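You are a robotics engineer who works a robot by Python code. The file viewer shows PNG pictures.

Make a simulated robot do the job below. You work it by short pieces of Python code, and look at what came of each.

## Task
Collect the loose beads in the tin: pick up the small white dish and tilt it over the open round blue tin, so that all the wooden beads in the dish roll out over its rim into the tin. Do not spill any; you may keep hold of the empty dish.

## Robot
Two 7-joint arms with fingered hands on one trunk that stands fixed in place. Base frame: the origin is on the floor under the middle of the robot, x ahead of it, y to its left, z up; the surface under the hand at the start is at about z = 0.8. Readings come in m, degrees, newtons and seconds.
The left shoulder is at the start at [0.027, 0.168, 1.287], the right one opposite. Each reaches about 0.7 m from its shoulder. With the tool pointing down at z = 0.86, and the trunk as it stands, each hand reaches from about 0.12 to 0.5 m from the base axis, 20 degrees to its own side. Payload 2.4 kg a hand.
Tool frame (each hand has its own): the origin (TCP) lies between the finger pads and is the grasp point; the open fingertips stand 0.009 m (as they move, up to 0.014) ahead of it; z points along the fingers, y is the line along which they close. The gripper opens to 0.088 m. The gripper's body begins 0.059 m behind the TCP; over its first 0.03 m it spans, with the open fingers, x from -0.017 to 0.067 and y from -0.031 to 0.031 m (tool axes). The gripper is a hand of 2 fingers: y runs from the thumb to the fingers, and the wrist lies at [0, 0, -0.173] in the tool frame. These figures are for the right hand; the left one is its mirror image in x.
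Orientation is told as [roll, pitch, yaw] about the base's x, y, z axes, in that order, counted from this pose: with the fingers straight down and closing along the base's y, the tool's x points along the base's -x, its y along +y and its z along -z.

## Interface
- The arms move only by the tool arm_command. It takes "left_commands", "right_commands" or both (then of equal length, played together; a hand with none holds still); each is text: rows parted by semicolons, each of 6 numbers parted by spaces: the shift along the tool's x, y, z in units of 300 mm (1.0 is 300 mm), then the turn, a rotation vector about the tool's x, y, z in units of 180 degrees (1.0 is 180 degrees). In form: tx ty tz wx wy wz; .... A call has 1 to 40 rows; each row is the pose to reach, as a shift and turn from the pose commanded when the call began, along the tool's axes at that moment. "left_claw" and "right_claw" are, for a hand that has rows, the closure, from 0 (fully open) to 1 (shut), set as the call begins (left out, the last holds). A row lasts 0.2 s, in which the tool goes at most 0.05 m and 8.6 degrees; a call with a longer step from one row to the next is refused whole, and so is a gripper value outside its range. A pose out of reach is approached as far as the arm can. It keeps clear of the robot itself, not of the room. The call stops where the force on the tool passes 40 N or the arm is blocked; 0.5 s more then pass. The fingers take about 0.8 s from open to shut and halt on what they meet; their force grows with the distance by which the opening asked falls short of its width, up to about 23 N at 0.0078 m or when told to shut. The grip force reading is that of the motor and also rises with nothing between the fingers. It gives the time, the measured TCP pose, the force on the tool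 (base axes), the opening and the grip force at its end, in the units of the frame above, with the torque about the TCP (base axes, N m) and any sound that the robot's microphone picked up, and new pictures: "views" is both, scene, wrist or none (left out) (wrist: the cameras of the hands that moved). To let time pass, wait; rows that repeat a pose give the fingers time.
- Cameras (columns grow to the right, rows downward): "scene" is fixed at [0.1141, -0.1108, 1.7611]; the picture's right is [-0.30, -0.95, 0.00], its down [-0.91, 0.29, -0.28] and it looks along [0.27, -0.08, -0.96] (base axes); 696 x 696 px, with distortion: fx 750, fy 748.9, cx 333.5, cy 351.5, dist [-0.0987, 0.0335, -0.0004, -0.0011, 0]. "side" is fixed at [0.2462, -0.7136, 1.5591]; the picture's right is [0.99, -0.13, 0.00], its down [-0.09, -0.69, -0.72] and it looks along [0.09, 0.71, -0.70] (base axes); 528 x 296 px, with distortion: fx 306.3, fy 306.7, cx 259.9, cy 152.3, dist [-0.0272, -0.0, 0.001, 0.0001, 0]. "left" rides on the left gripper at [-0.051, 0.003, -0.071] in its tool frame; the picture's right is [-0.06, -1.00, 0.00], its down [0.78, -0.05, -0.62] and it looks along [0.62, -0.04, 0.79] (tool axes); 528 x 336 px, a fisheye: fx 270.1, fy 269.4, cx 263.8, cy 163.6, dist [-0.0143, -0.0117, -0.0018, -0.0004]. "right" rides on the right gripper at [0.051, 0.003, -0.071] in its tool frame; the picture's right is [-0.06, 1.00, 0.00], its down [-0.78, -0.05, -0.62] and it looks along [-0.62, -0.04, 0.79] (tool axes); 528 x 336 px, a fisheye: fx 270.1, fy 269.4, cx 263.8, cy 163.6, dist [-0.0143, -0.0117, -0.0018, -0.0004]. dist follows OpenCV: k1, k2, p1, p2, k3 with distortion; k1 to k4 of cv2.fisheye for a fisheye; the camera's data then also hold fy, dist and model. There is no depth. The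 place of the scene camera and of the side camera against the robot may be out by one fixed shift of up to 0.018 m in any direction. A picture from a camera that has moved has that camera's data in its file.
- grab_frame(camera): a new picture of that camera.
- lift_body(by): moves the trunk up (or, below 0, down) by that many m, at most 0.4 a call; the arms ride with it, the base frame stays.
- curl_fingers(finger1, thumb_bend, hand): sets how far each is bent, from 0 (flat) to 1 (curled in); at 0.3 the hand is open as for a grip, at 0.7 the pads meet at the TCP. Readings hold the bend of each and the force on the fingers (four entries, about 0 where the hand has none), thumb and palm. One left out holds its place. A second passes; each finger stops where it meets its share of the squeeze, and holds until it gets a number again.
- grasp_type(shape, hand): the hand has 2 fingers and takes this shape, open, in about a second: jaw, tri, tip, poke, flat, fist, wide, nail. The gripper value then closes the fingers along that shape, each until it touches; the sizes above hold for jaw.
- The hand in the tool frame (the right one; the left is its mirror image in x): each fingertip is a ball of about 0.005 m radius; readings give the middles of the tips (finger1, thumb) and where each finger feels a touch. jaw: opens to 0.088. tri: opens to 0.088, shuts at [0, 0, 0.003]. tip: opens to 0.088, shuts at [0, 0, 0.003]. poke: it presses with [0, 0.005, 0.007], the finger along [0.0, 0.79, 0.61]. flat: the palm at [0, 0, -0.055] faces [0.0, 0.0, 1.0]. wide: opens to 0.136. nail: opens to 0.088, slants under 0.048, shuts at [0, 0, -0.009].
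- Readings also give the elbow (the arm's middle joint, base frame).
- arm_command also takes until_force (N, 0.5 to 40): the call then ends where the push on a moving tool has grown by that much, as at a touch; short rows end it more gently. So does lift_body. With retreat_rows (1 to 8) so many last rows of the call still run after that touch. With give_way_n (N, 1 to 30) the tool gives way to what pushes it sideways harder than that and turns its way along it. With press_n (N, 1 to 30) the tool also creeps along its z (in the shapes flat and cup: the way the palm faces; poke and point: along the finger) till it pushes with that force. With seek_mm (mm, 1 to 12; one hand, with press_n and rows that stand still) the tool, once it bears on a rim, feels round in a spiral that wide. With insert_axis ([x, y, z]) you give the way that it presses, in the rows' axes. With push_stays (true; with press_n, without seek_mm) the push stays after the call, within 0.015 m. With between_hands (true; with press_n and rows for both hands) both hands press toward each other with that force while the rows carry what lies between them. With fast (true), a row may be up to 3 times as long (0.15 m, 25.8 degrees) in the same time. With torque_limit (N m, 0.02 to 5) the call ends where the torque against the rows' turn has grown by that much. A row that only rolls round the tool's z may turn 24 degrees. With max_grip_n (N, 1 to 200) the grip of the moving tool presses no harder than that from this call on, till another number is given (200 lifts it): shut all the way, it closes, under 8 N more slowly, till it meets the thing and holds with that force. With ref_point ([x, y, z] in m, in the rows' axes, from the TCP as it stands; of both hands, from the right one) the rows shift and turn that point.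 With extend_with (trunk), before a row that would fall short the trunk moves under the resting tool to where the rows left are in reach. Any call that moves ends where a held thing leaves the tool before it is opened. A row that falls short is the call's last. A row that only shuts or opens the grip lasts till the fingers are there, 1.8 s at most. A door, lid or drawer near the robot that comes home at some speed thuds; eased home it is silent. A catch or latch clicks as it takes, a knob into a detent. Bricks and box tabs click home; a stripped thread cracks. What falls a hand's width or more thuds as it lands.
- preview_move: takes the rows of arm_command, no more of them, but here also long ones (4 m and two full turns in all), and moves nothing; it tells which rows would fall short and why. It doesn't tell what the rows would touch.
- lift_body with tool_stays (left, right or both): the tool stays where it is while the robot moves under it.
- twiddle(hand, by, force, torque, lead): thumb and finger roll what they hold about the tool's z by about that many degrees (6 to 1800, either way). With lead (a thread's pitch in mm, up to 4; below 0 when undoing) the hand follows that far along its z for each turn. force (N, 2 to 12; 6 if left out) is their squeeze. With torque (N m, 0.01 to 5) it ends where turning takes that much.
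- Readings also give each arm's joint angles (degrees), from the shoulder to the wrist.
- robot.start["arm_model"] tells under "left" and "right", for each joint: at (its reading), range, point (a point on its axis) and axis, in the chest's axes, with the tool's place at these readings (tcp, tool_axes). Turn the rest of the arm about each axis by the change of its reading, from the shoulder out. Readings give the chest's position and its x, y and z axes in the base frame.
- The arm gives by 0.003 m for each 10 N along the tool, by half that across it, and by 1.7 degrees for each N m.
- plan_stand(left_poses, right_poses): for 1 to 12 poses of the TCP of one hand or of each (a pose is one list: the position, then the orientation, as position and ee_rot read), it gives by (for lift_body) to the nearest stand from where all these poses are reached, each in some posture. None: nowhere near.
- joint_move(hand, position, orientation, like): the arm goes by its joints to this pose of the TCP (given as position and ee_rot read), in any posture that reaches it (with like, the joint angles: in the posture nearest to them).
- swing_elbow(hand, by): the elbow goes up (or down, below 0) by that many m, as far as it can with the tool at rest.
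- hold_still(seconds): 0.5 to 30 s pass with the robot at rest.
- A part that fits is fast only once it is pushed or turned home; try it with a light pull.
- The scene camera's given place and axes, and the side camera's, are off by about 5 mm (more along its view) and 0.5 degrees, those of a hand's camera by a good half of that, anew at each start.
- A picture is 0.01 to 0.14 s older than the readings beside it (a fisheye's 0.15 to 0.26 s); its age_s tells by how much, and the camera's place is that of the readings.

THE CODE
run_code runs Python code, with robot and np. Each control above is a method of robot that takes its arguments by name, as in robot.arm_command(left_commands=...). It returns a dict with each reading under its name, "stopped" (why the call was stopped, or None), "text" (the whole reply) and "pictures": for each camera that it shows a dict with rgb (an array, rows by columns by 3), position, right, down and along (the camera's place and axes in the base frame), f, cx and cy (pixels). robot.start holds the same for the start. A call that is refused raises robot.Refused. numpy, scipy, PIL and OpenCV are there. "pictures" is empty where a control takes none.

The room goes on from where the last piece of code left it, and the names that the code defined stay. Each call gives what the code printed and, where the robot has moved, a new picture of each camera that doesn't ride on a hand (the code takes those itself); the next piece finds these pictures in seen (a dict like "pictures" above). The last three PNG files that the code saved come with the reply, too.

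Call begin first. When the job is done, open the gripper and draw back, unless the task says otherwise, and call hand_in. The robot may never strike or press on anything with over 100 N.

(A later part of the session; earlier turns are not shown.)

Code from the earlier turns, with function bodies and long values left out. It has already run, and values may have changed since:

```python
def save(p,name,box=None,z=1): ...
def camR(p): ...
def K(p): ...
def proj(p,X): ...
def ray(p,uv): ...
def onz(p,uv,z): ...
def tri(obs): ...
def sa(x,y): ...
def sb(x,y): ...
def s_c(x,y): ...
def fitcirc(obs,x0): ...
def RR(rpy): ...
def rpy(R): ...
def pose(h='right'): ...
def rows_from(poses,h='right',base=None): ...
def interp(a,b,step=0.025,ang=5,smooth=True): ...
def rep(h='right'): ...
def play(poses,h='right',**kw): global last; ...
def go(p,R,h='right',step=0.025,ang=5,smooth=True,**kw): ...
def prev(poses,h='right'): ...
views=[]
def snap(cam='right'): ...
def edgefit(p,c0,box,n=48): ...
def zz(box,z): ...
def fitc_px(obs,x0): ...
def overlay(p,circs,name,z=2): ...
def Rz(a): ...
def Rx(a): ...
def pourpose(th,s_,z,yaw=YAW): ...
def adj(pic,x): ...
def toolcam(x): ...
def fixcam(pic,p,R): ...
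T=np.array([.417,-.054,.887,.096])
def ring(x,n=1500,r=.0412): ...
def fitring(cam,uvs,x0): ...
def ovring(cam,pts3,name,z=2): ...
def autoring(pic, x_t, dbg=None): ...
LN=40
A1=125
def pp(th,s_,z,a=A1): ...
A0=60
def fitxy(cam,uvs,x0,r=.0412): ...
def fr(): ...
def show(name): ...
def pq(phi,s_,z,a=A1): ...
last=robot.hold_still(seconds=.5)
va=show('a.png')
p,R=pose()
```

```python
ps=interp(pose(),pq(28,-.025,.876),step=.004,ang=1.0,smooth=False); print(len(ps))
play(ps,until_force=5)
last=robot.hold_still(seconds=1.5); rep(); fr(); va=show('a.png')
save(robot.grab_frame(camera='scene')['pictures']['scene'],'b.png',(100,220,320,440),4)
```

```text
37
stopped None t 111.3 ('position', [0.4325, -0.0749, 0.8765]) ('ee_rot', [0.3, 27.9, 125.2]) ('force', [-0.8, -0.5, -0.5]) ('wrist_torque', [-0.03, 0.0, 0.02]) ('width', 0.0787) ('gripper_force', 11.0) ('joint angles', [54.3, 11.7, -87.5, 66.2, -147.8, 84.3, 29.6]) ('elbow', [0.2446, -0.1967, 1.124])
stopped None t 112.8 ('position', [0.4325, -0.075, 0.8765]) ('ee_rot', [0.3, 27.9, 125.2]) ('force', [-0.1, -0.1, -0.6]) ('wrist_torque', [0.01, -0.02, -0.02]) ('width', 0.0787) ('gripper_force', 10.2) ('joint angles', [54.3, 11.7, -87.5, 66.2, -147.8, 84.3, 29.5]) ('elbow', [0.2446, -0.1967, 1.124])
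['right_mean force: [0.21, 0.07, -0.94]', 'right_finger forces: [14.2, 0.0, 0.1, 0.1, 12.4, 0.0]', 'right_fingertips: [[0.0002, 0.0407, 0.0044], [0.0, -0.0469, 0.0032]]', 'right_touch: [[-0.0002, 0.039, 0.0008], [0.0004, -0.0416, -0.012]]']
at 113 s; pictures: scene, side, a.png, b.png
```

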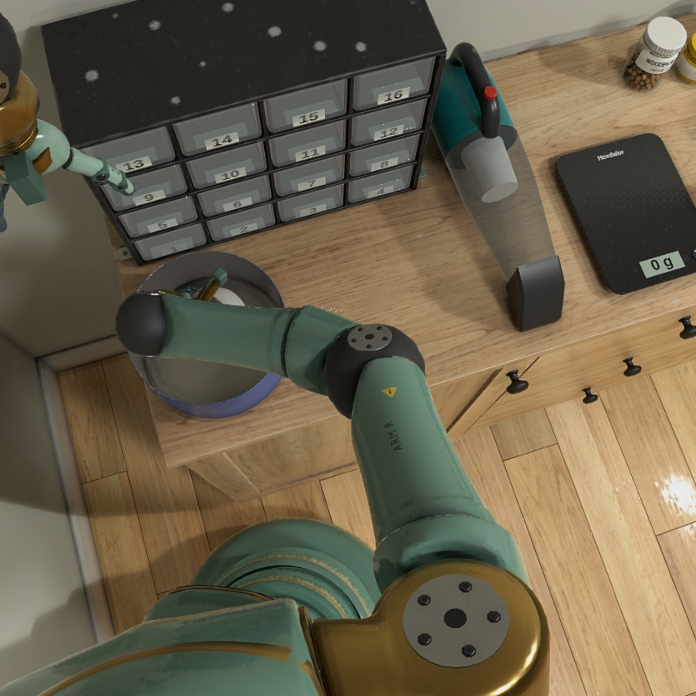

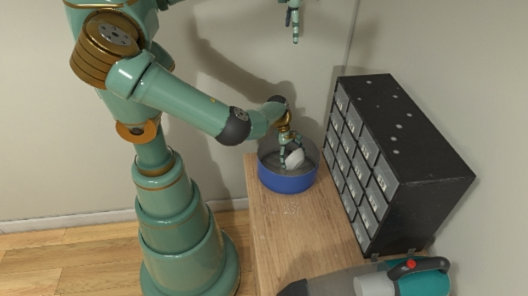

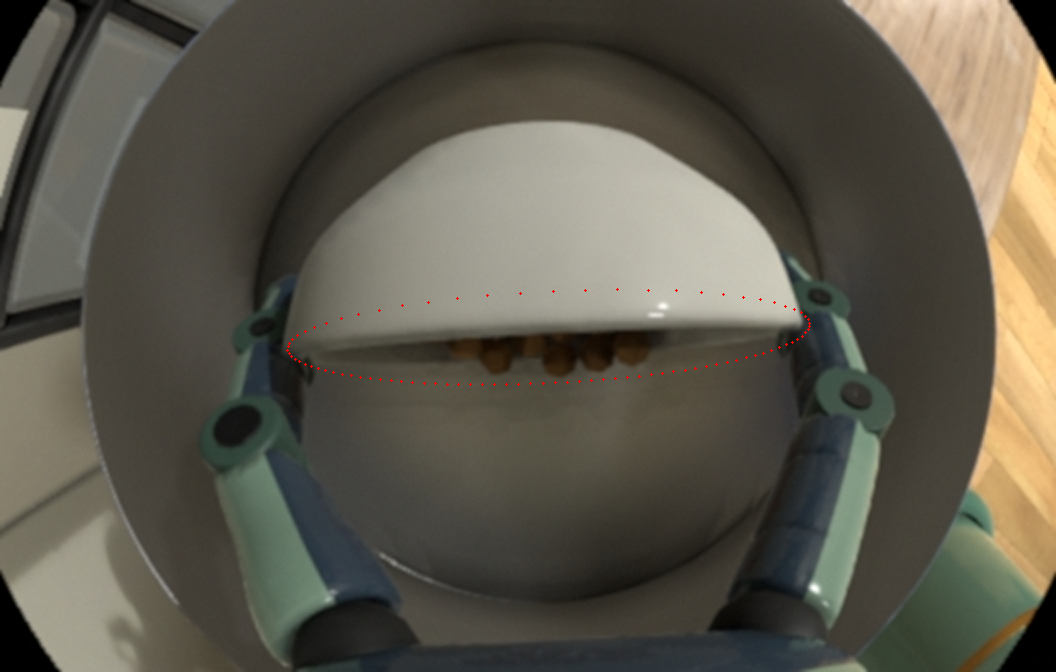

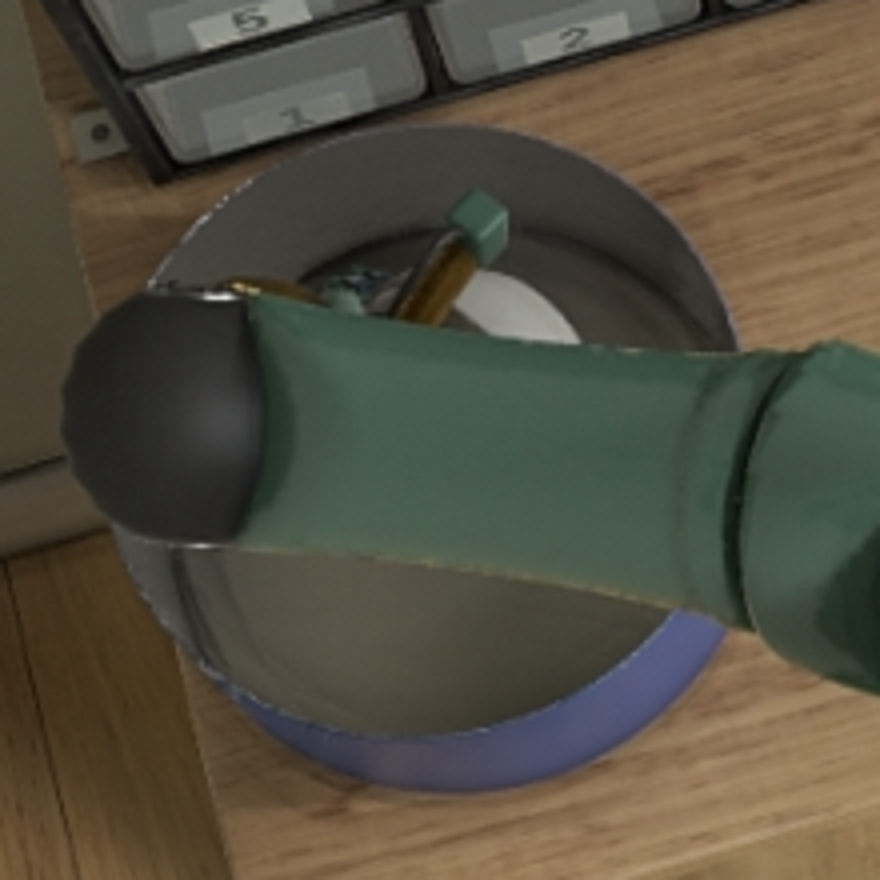

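```python
ps=interp(pose(),pq(52,-.028,.882),step=.004,ang=0.65,smooth=False); print(len(ps))
pv=robot.preview_move(right_commands=rows_from(ps))['text']; print(pv)
if pv.startswith('every'):
    play(ps,until_force=5); print([l for l in last['text'].split('\n') if not l.startswith(('left','right','chest','trunk'))])
    last=robot.hold_still(seconds=2); rep(); fr(); va=snap(); save(va,'a.png',None,2)
```

```text
38
every row is in reach
right fingertips at the last pose, as now bent (base frame): [[0.401, -0.103, 0.88], [0.471, -0.053, 0.88]]
stopped None t 121.3 ('position', [0.4326, -0.0779, 0.8812]) ('ee_rot', [0.1, 52.2, 125.1]) ('force', [0.6, 0.0, -0.9]) ('wrist_torque', [0.03, 0.03, 0.01]) ('width', 0.0786) ('gripper_force', 11.0) ('joint angles', [61.9, -0.4, -116.2, 57.0, -145.7, 89.9, 48.1]) ('elbow', [0.257, -0.1418, 1.1397])
['time: 121.3']
stopped None t 123.4 ('position', [0.4326, -0.0781, 0.8813]) ('ee_rot', [0.2, 52.2, 125.0]) ('force', [0.0, 0.5, -0.1]) ('wrist_torque', [0.04, 0.03, -0.02]) ('width', 0.0786) ('gripper_force', 11.0) ('joint angles', [61.9, -0.4, -116.1, 56.9, -145.7, 89.9, 48.1]) ('elbow', [0.257, -0.1418, 1.1397])
['right_mean force: [-0.03, -0.1, -0.66]', 'right_finger forces: [14.1, 0.0, 0.0, 0.1, 12.4, 0.0]', 'right_fingertips: [[0.0002, 0.0407, 0.0044], [0.0, -0.0469, 0.0032]]', 'right_touch: [[0.0002, 0.0384, 0.001], [-0.0003, -0.041, -0.0128]]']
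at 124 s; pictures: scene, side, a.png
```

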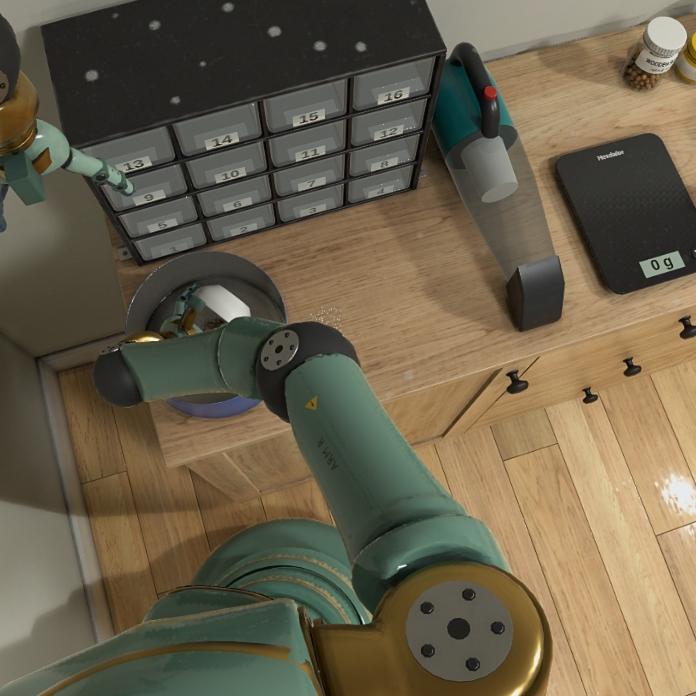

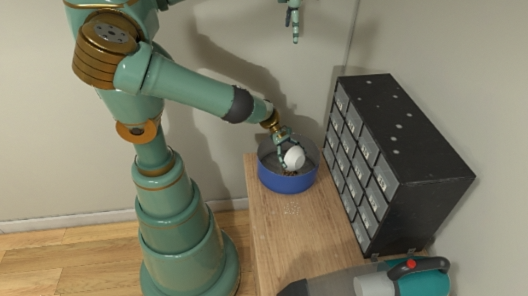

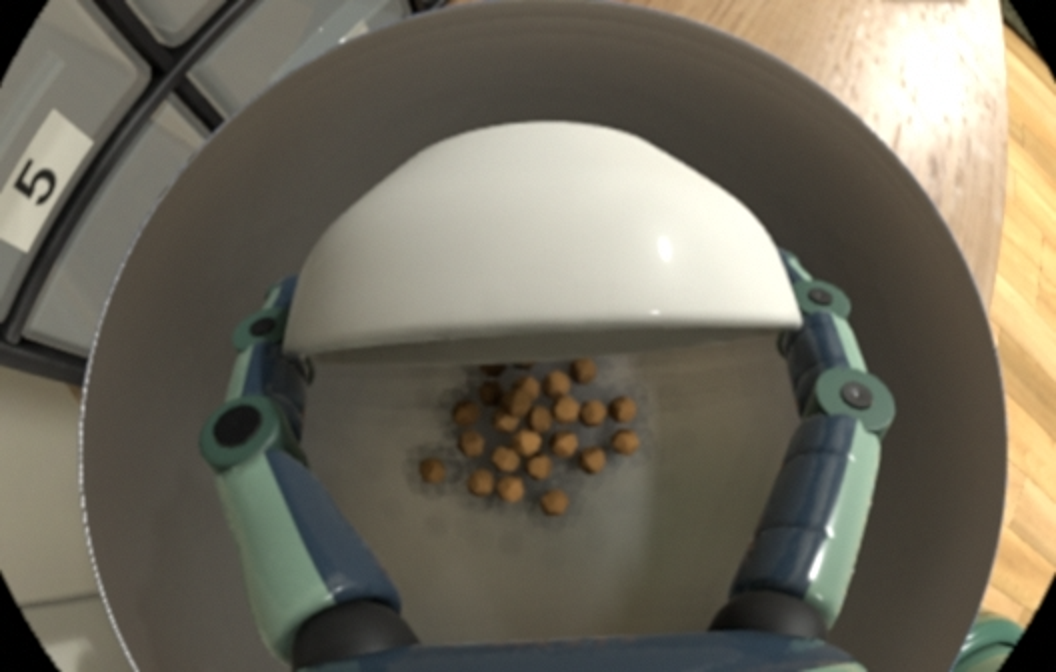

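```python
go(*pq(58,-.028,.888),step=.004,ang=1.5,until_force=5)
last=robot.hold_still(seconds=1)
go(*pq(40,-.02,.925),step=.008,ang=3)
va=snap(); save(va,'a.png',(160,130,400,300),5)
go(*pq(-5,-.01,.945),step=.01,ang=4)
go([.40,-.22,.945],RR([0,-42,85]),step=.018,ang=5)
vb=snap(); save(robot.grab_frame(camera='scene')['pictures']['scene'],'b.png',(100,220,440,440),3.5)
print(onz(views[0],[s_c(310,118),s_c(328,250)],.8),onz(views[0],[s_c(270,275)],.86))
```

```text
stopped None t 126.0 ('position', [0.4346, -0.0744, 0.8896]) ('ee_rot', [-0.3, 57.9, 125.0]) ('force', [0.3, 0.4, -0.5]) ('wrist_torque', [0.05, 0.03, 0.01]) ('width', 0.0786) ('gripper_force', 10.9) ('joint angles', [61.2, -3.1, -118.5, 54.2, -148.0, 93.1, 49.3]) ('elbow', [0.2521, -0.1279, 1.1411])
stopped None t 129.2 ('position', [0.4272, -0.0728, 0.9241]) ('ee_rot', [-0.1, 39.9, 124.9]) ('force', [-0.2, -0.5, 0.2]) ('wrist_torque', [0.03, 0.04, 0.07]) ('width', 0.0786) ('gripper_force', 11.3) ('joint angles', [70.3, 9.3, -110.5, 76.1, -136.5, 90.8, 47.0]) ('elbow', [0.2756, -0.1881, 1.1802])
stopped None t 133.9 ('position', [0.4222, -0.062, 0.9435]) ('ee_rot', [0.0, -5.1, 125.1]) ('force', [1.0, 0.2, -0.8]) ('wrist_torque', [-0.01, 0.01, 0.02]) ('width', 0.0785) ('gripper_force', 10.9) ('joint angles', [68.8, 24.2, -89.9, 76.1, -103.4, 74.6, 17.9]) ('elbow', [0.2644, -0.2545, 1.1837])
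stopped None t 138.3 ('position', [0.4007, -0.2192, 0.9483]) ('ee_rot', [-0.5, -41.8, 85.4]) ('force', [-0.6, -0.6, -0.7]) ('wrist_torque', [-0.01, 0.0, 0.03]) ('width', 0.0784) ('gripper_force', 11.1) ('joint angles', [47.6, 56.0, -67.7, 74.8, -63.8, 59.5, 1.8]) ('elbow', [0.158, -0.3764, 1.1762])
[[ 0.32066214 -0.43786227  0.8       ]
 [ 0.39171046 -0.44574753  0.8       ]] [[ 0.36838873 -0.44647148  0.86      ]]
at 139 s; pictures: scene, side, a.png, b.png
```

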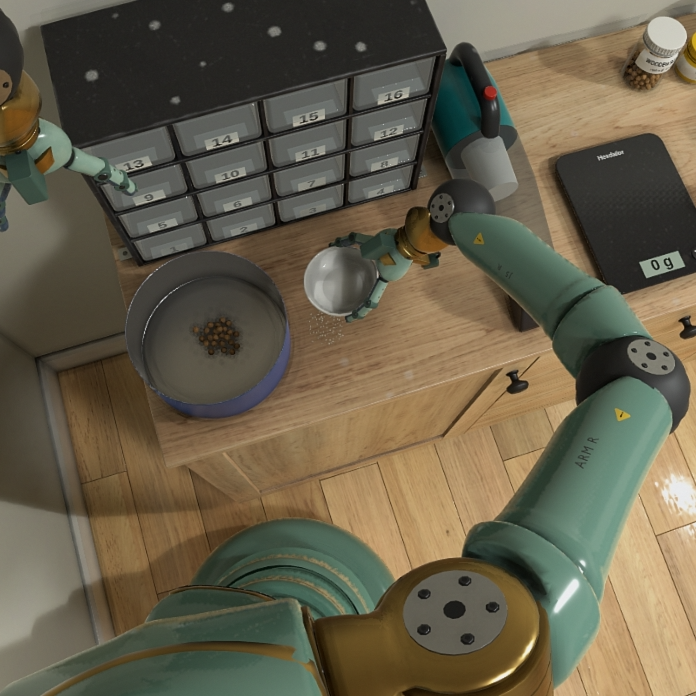

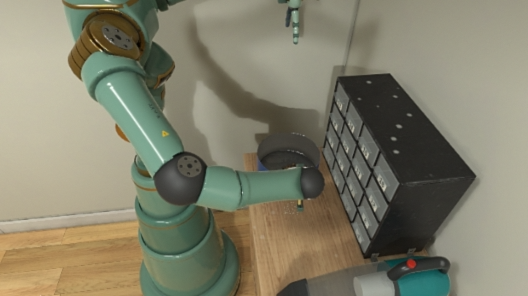

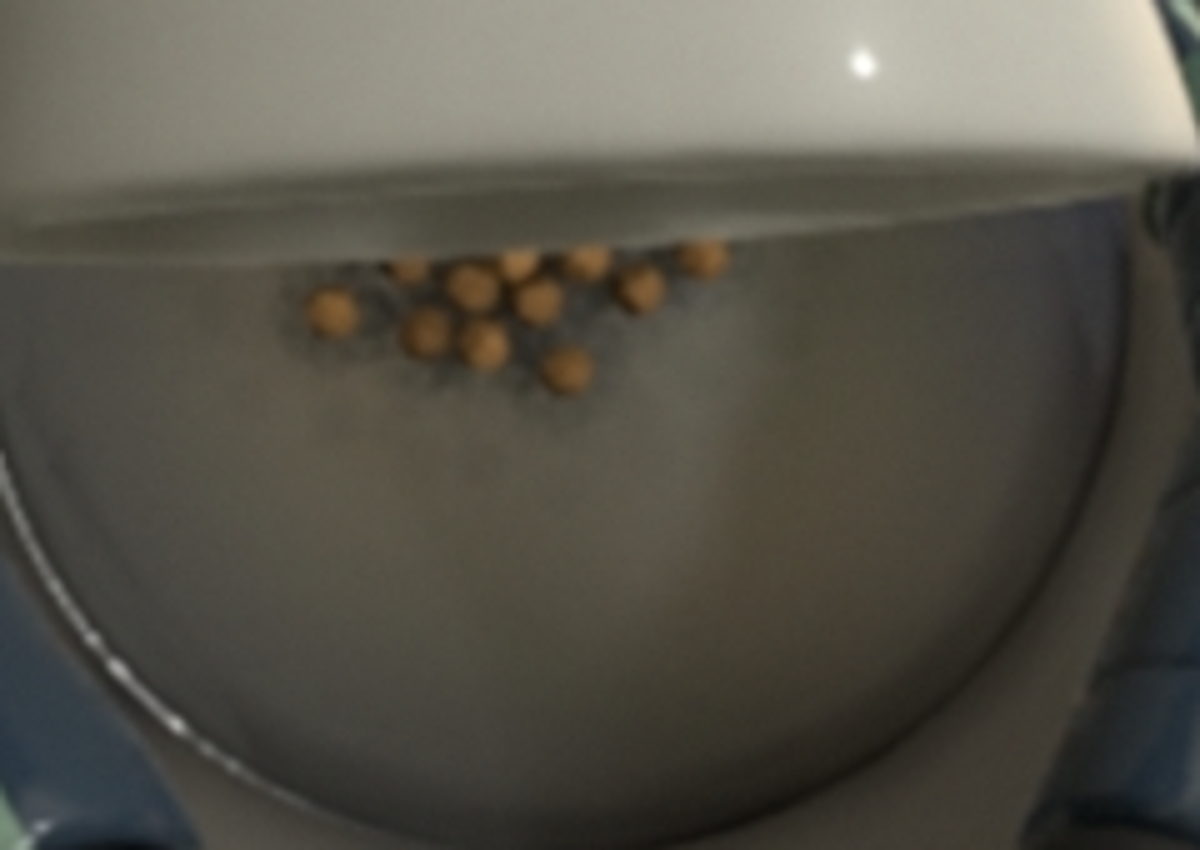

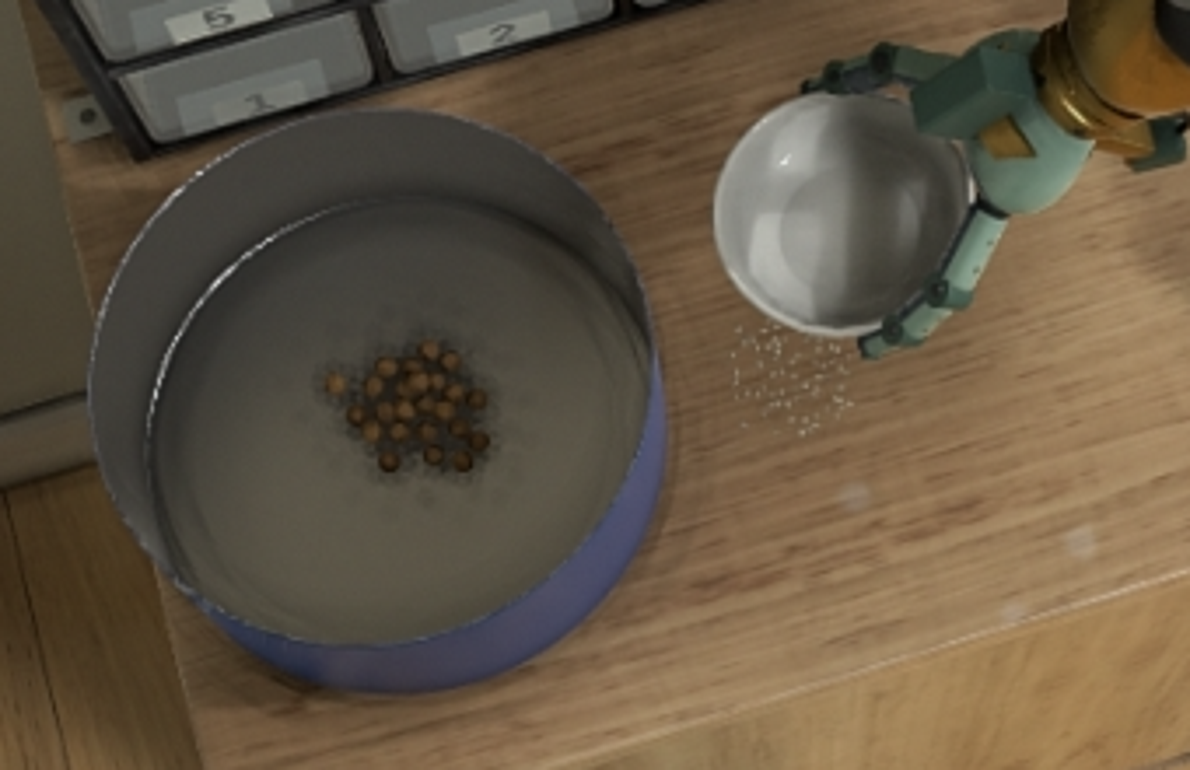

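```python
Rp=RR([0,-44,50])
go([.394,-.315,.90],Rp,step=.018,ang=5)
go([.394,-.315,.835],Rp,step=.012)
go([.394,-.315,.817],Rp,step=.003,smooth=False,until_force=2)
last=robot.hold_still(seconds=.7); fr(); va=snap(); save(va,'a.png',None,2)
```

```text
stopped None t 141.5 ('position', [0.3924, -0.3159, 0.9001]) ('ee_rot', [0.5, -44.0, 49.6]) ('force', [0.5, -0.1, -1.0]) ('wrist_torque', [0.0, 0.0, 0.0]) ('width', 0.0783) ('gripper_force', 11.4) ('joint angles', [30.3, 63.6, -60.7, 71.2, -49.4, 36.1, 4.4]) ('elbow', [0.107, -0.3983, 1.1692])
stopped None t 143.6 ('position', [0.3956, -0.3145, 0.8343]) ('ee_rot', [-0.4, -43.8, 50.2]) ('force', [0.1, -0.1, -1.1]) ('wrist_torque', [-0.03, 0.02, -0.01]) ('width', 0.0783) ('gripper_force', 11.1) ('joint angles', [28.4, 49.8, -57.0, 49.9, -46.6, 40.8, -10.0]) ('elbow', [0.1275, -0.3586, 1.1215])
stopped stopped in row 6 (right hand): the force on the tool changed by as much as was asked; the commanded pose now lies on the row's line, as far along as the tool got t 145.2 ('position', [0.3943, -0.3159, 0.8236]) ('ee_rot', [0.0, -44.2, 49.9]) ('force', [-0.1, -0.7, -0.4]) ('wrist_torque', [-0.01, -0.01, -0.03]) ('width', 0.0783) ('gripper_force', 11.1) ('joint angles', [28.4, 46.7, -55.5, 43.9, -45.4, 43.4, -14.0]) ('elbow', [0.1319, -0.3486, 1.1145])
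['right_mean force: [0.21, -0.64, 0.03]', 'right_finger forces: [14.0, 0.0, 0.0, 0.0, 12.5, 0.1]', 'right_fingertips: [[0.0002, 0.0407, 0.0044], [0.0003, -0.0452, 0.0025]]', 'right_touch: [[-0.0003, 0.0391, 0.0019], [0.0004, -0.0413, -0.0115]]']
at 146 s; pictures: scene, side, a.png
```

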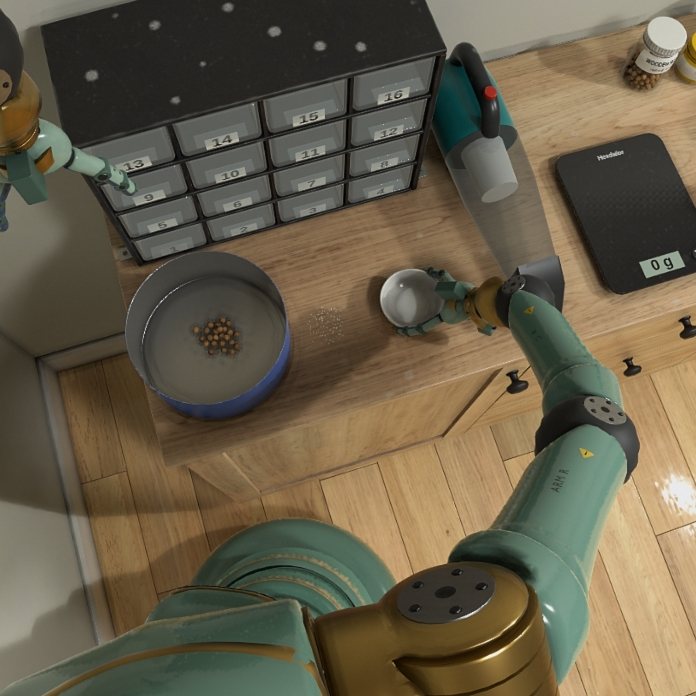

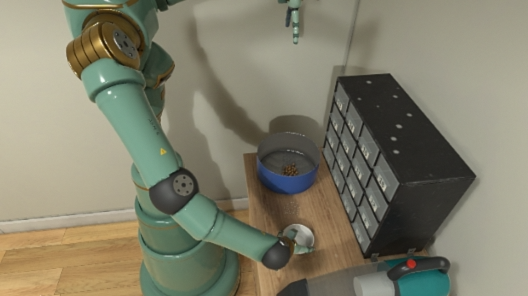

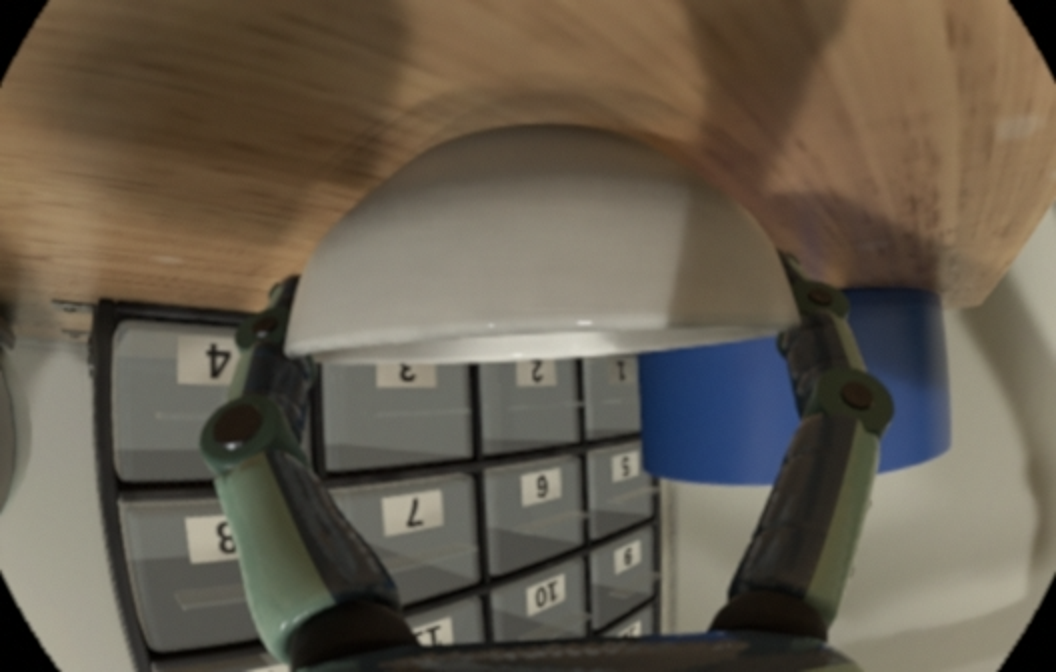

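```python
p,R=pose()
play([(p,R)]*6,right_claw=0.2)
go(p+[0,0,.09],R,step=.015)
go([.38,-.26,.98],RR([0,-10,40]),step=.025,ang=6,right_claw=0.0)
go([.38,-.08,.97],RR([0,0,10]),step=.025,ang=6)
va=snap(); save(va,'a.png',None,2)
c=proj(va,[T[0],T[1],.805])[0]; save(va,'b.png',(int(c[0]-70),int(c[1]-55),int(c[0]+70),int(c[1]+55)),7)
go([.31,-.36,1.08],RR([0,0,0]),step=.035,ang=6)
vb=snap(); save(vb,'c.png',None,2)
```

```text
stopped None t 148.7 ('position', [0.3943, -0.3158, 0.8235]) ('ee_rot', [0.0, -44.1, 49.9]) ('force', [0.2, 0.9, -0.3]) ('wrist_torque', [-0.02, 0.03, 0.01]) ('width', 0.1078) ('gripper_force', 0.0) ('joint angles', [28.4, 46.7, -55.6, 43.9, -45.4, 43.3, -14.0]) ('elbow', [0.1319, -0.3486, 1.1145])
stopped None t 151.1 ('position', [0.3947, -0.3158, 0.9136]) ('ee_rot', [0.0, -44.1, 49.9]) ('force', [-0.2, -0.5, 0.7]) ('wrist_torque', [0.01, 0.04, 0.0]) ('width', 0.1078) ('gripper_force', 0.0) ('joint angles', [31.1, 65.9, -60.7, 74.7, -50.7, 35.6, 7.3]) ('elbow', [0.1041, -0.4058, 1.179])
stopped None t 153.4 ('position', [0.3788, -0.2594, 0.9816]) ('ee_rot', [-0.1, -10.2, 40.1]) ('force', [-0.5, -0.5, -0.4]) ('wrist_torque', [-0.02, 0.03, -0.01]) ('width', 0.1358) ('gripper_force', 0.2) ('joint angles', [60.3, 65.9, -78.9, 102.7, -105.9, 65.5, 87.4]) ('elbow', [0.146, -0.4034, 1.2217])
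stopped None t 156.9 ('position', [0.3806, -0.0792, 0.9692]) ('ee_rot', [0.3, 0.2, 10.1]) ('force', [0.3, -1.0, -0.8]) ('wrist_torque', [0.0, 0.01, 0.0]) ('width', 0.1358) ('gripper_force', 0.0) ('joint angles', [62.8, 32.4, -81.2, 96.3, -114.6, 85.6, 142.8]) ('elbow', [0.2421, -0.2868, 1.1714])
stopped None t 160.9 ('position', [0.3096, -0.3613, 1.0797]) ('ee_rot', [-0.2, -0.2, 0.0]) ('force', [-0.5, -0.2, -0.7]) ('wrist_torque', [-0.02, -0.01, 0.01]) ('width', 0.1358) ('gripper_force', 0.0) ('joint angles', [66.0, 86.9, -69.9, 111.6, -93.6, 85.2, 114.6]) ('elbow', [0.0659, -0.4365, 1.2754])
at 161 s; pictures: scene, side, a.png, b.png, c.png
```

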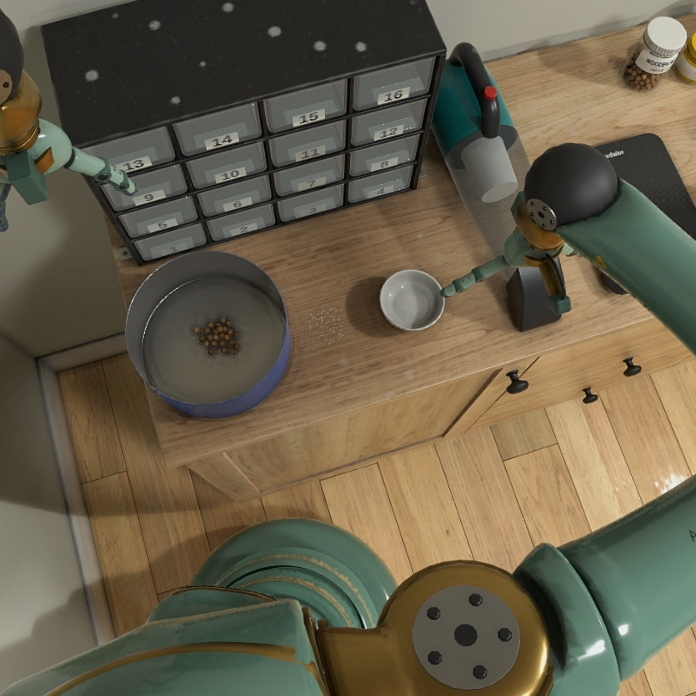

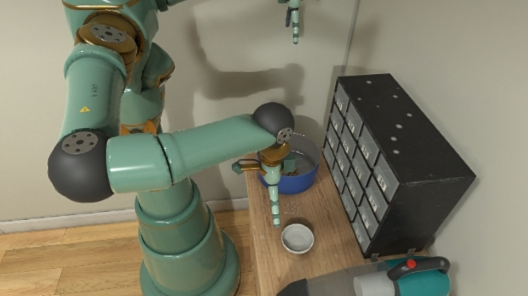

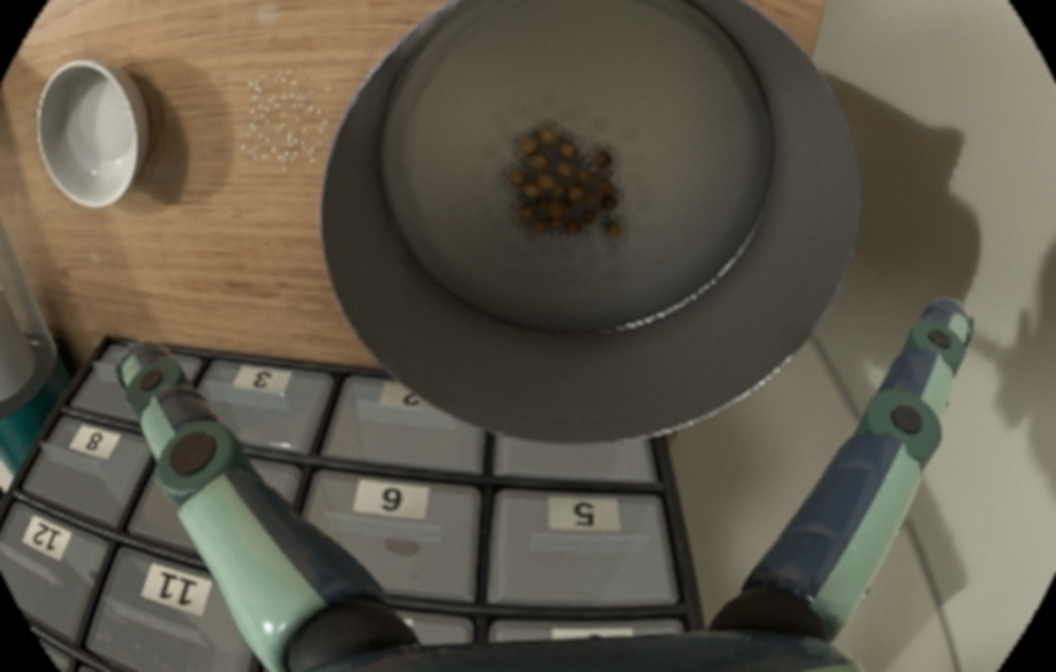

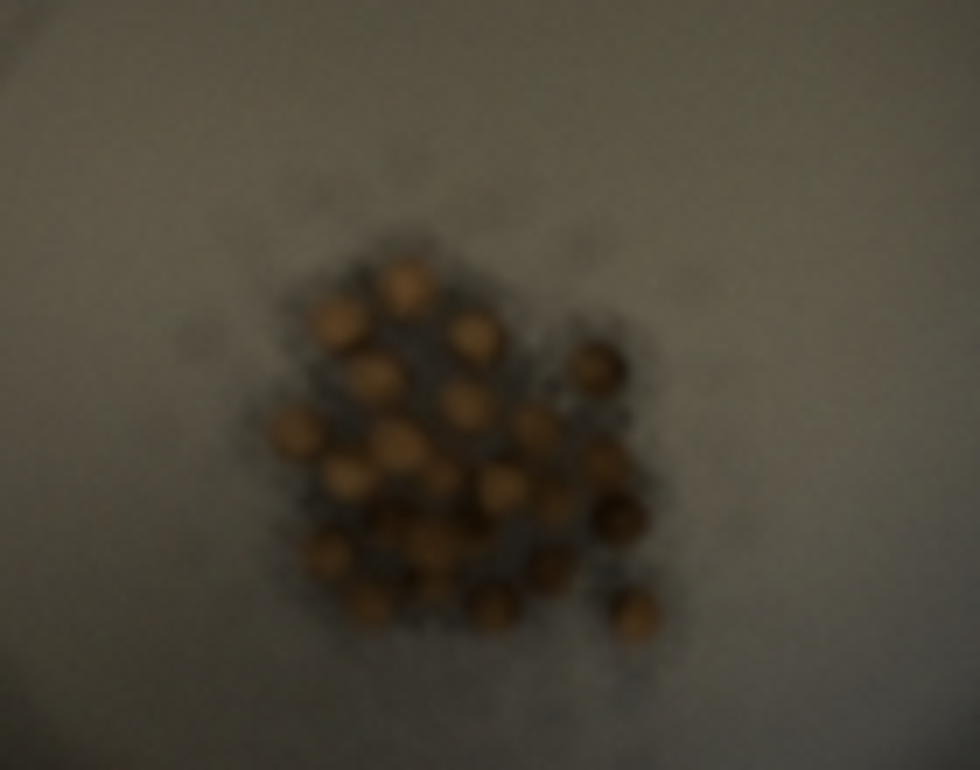

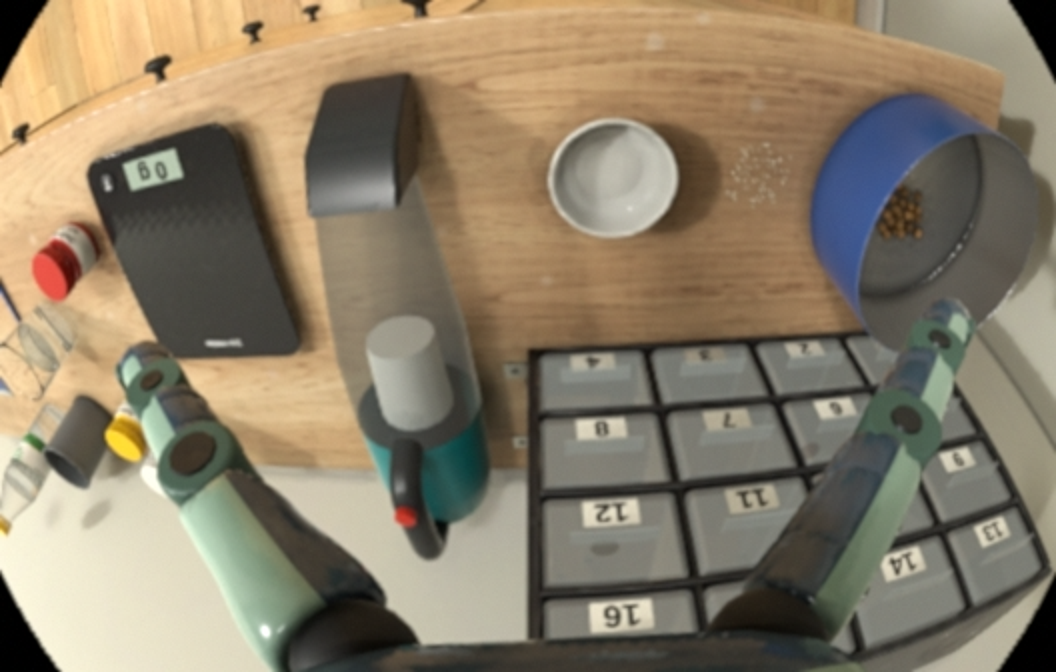

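Request:
hand_in()

```text
Handed in.
```

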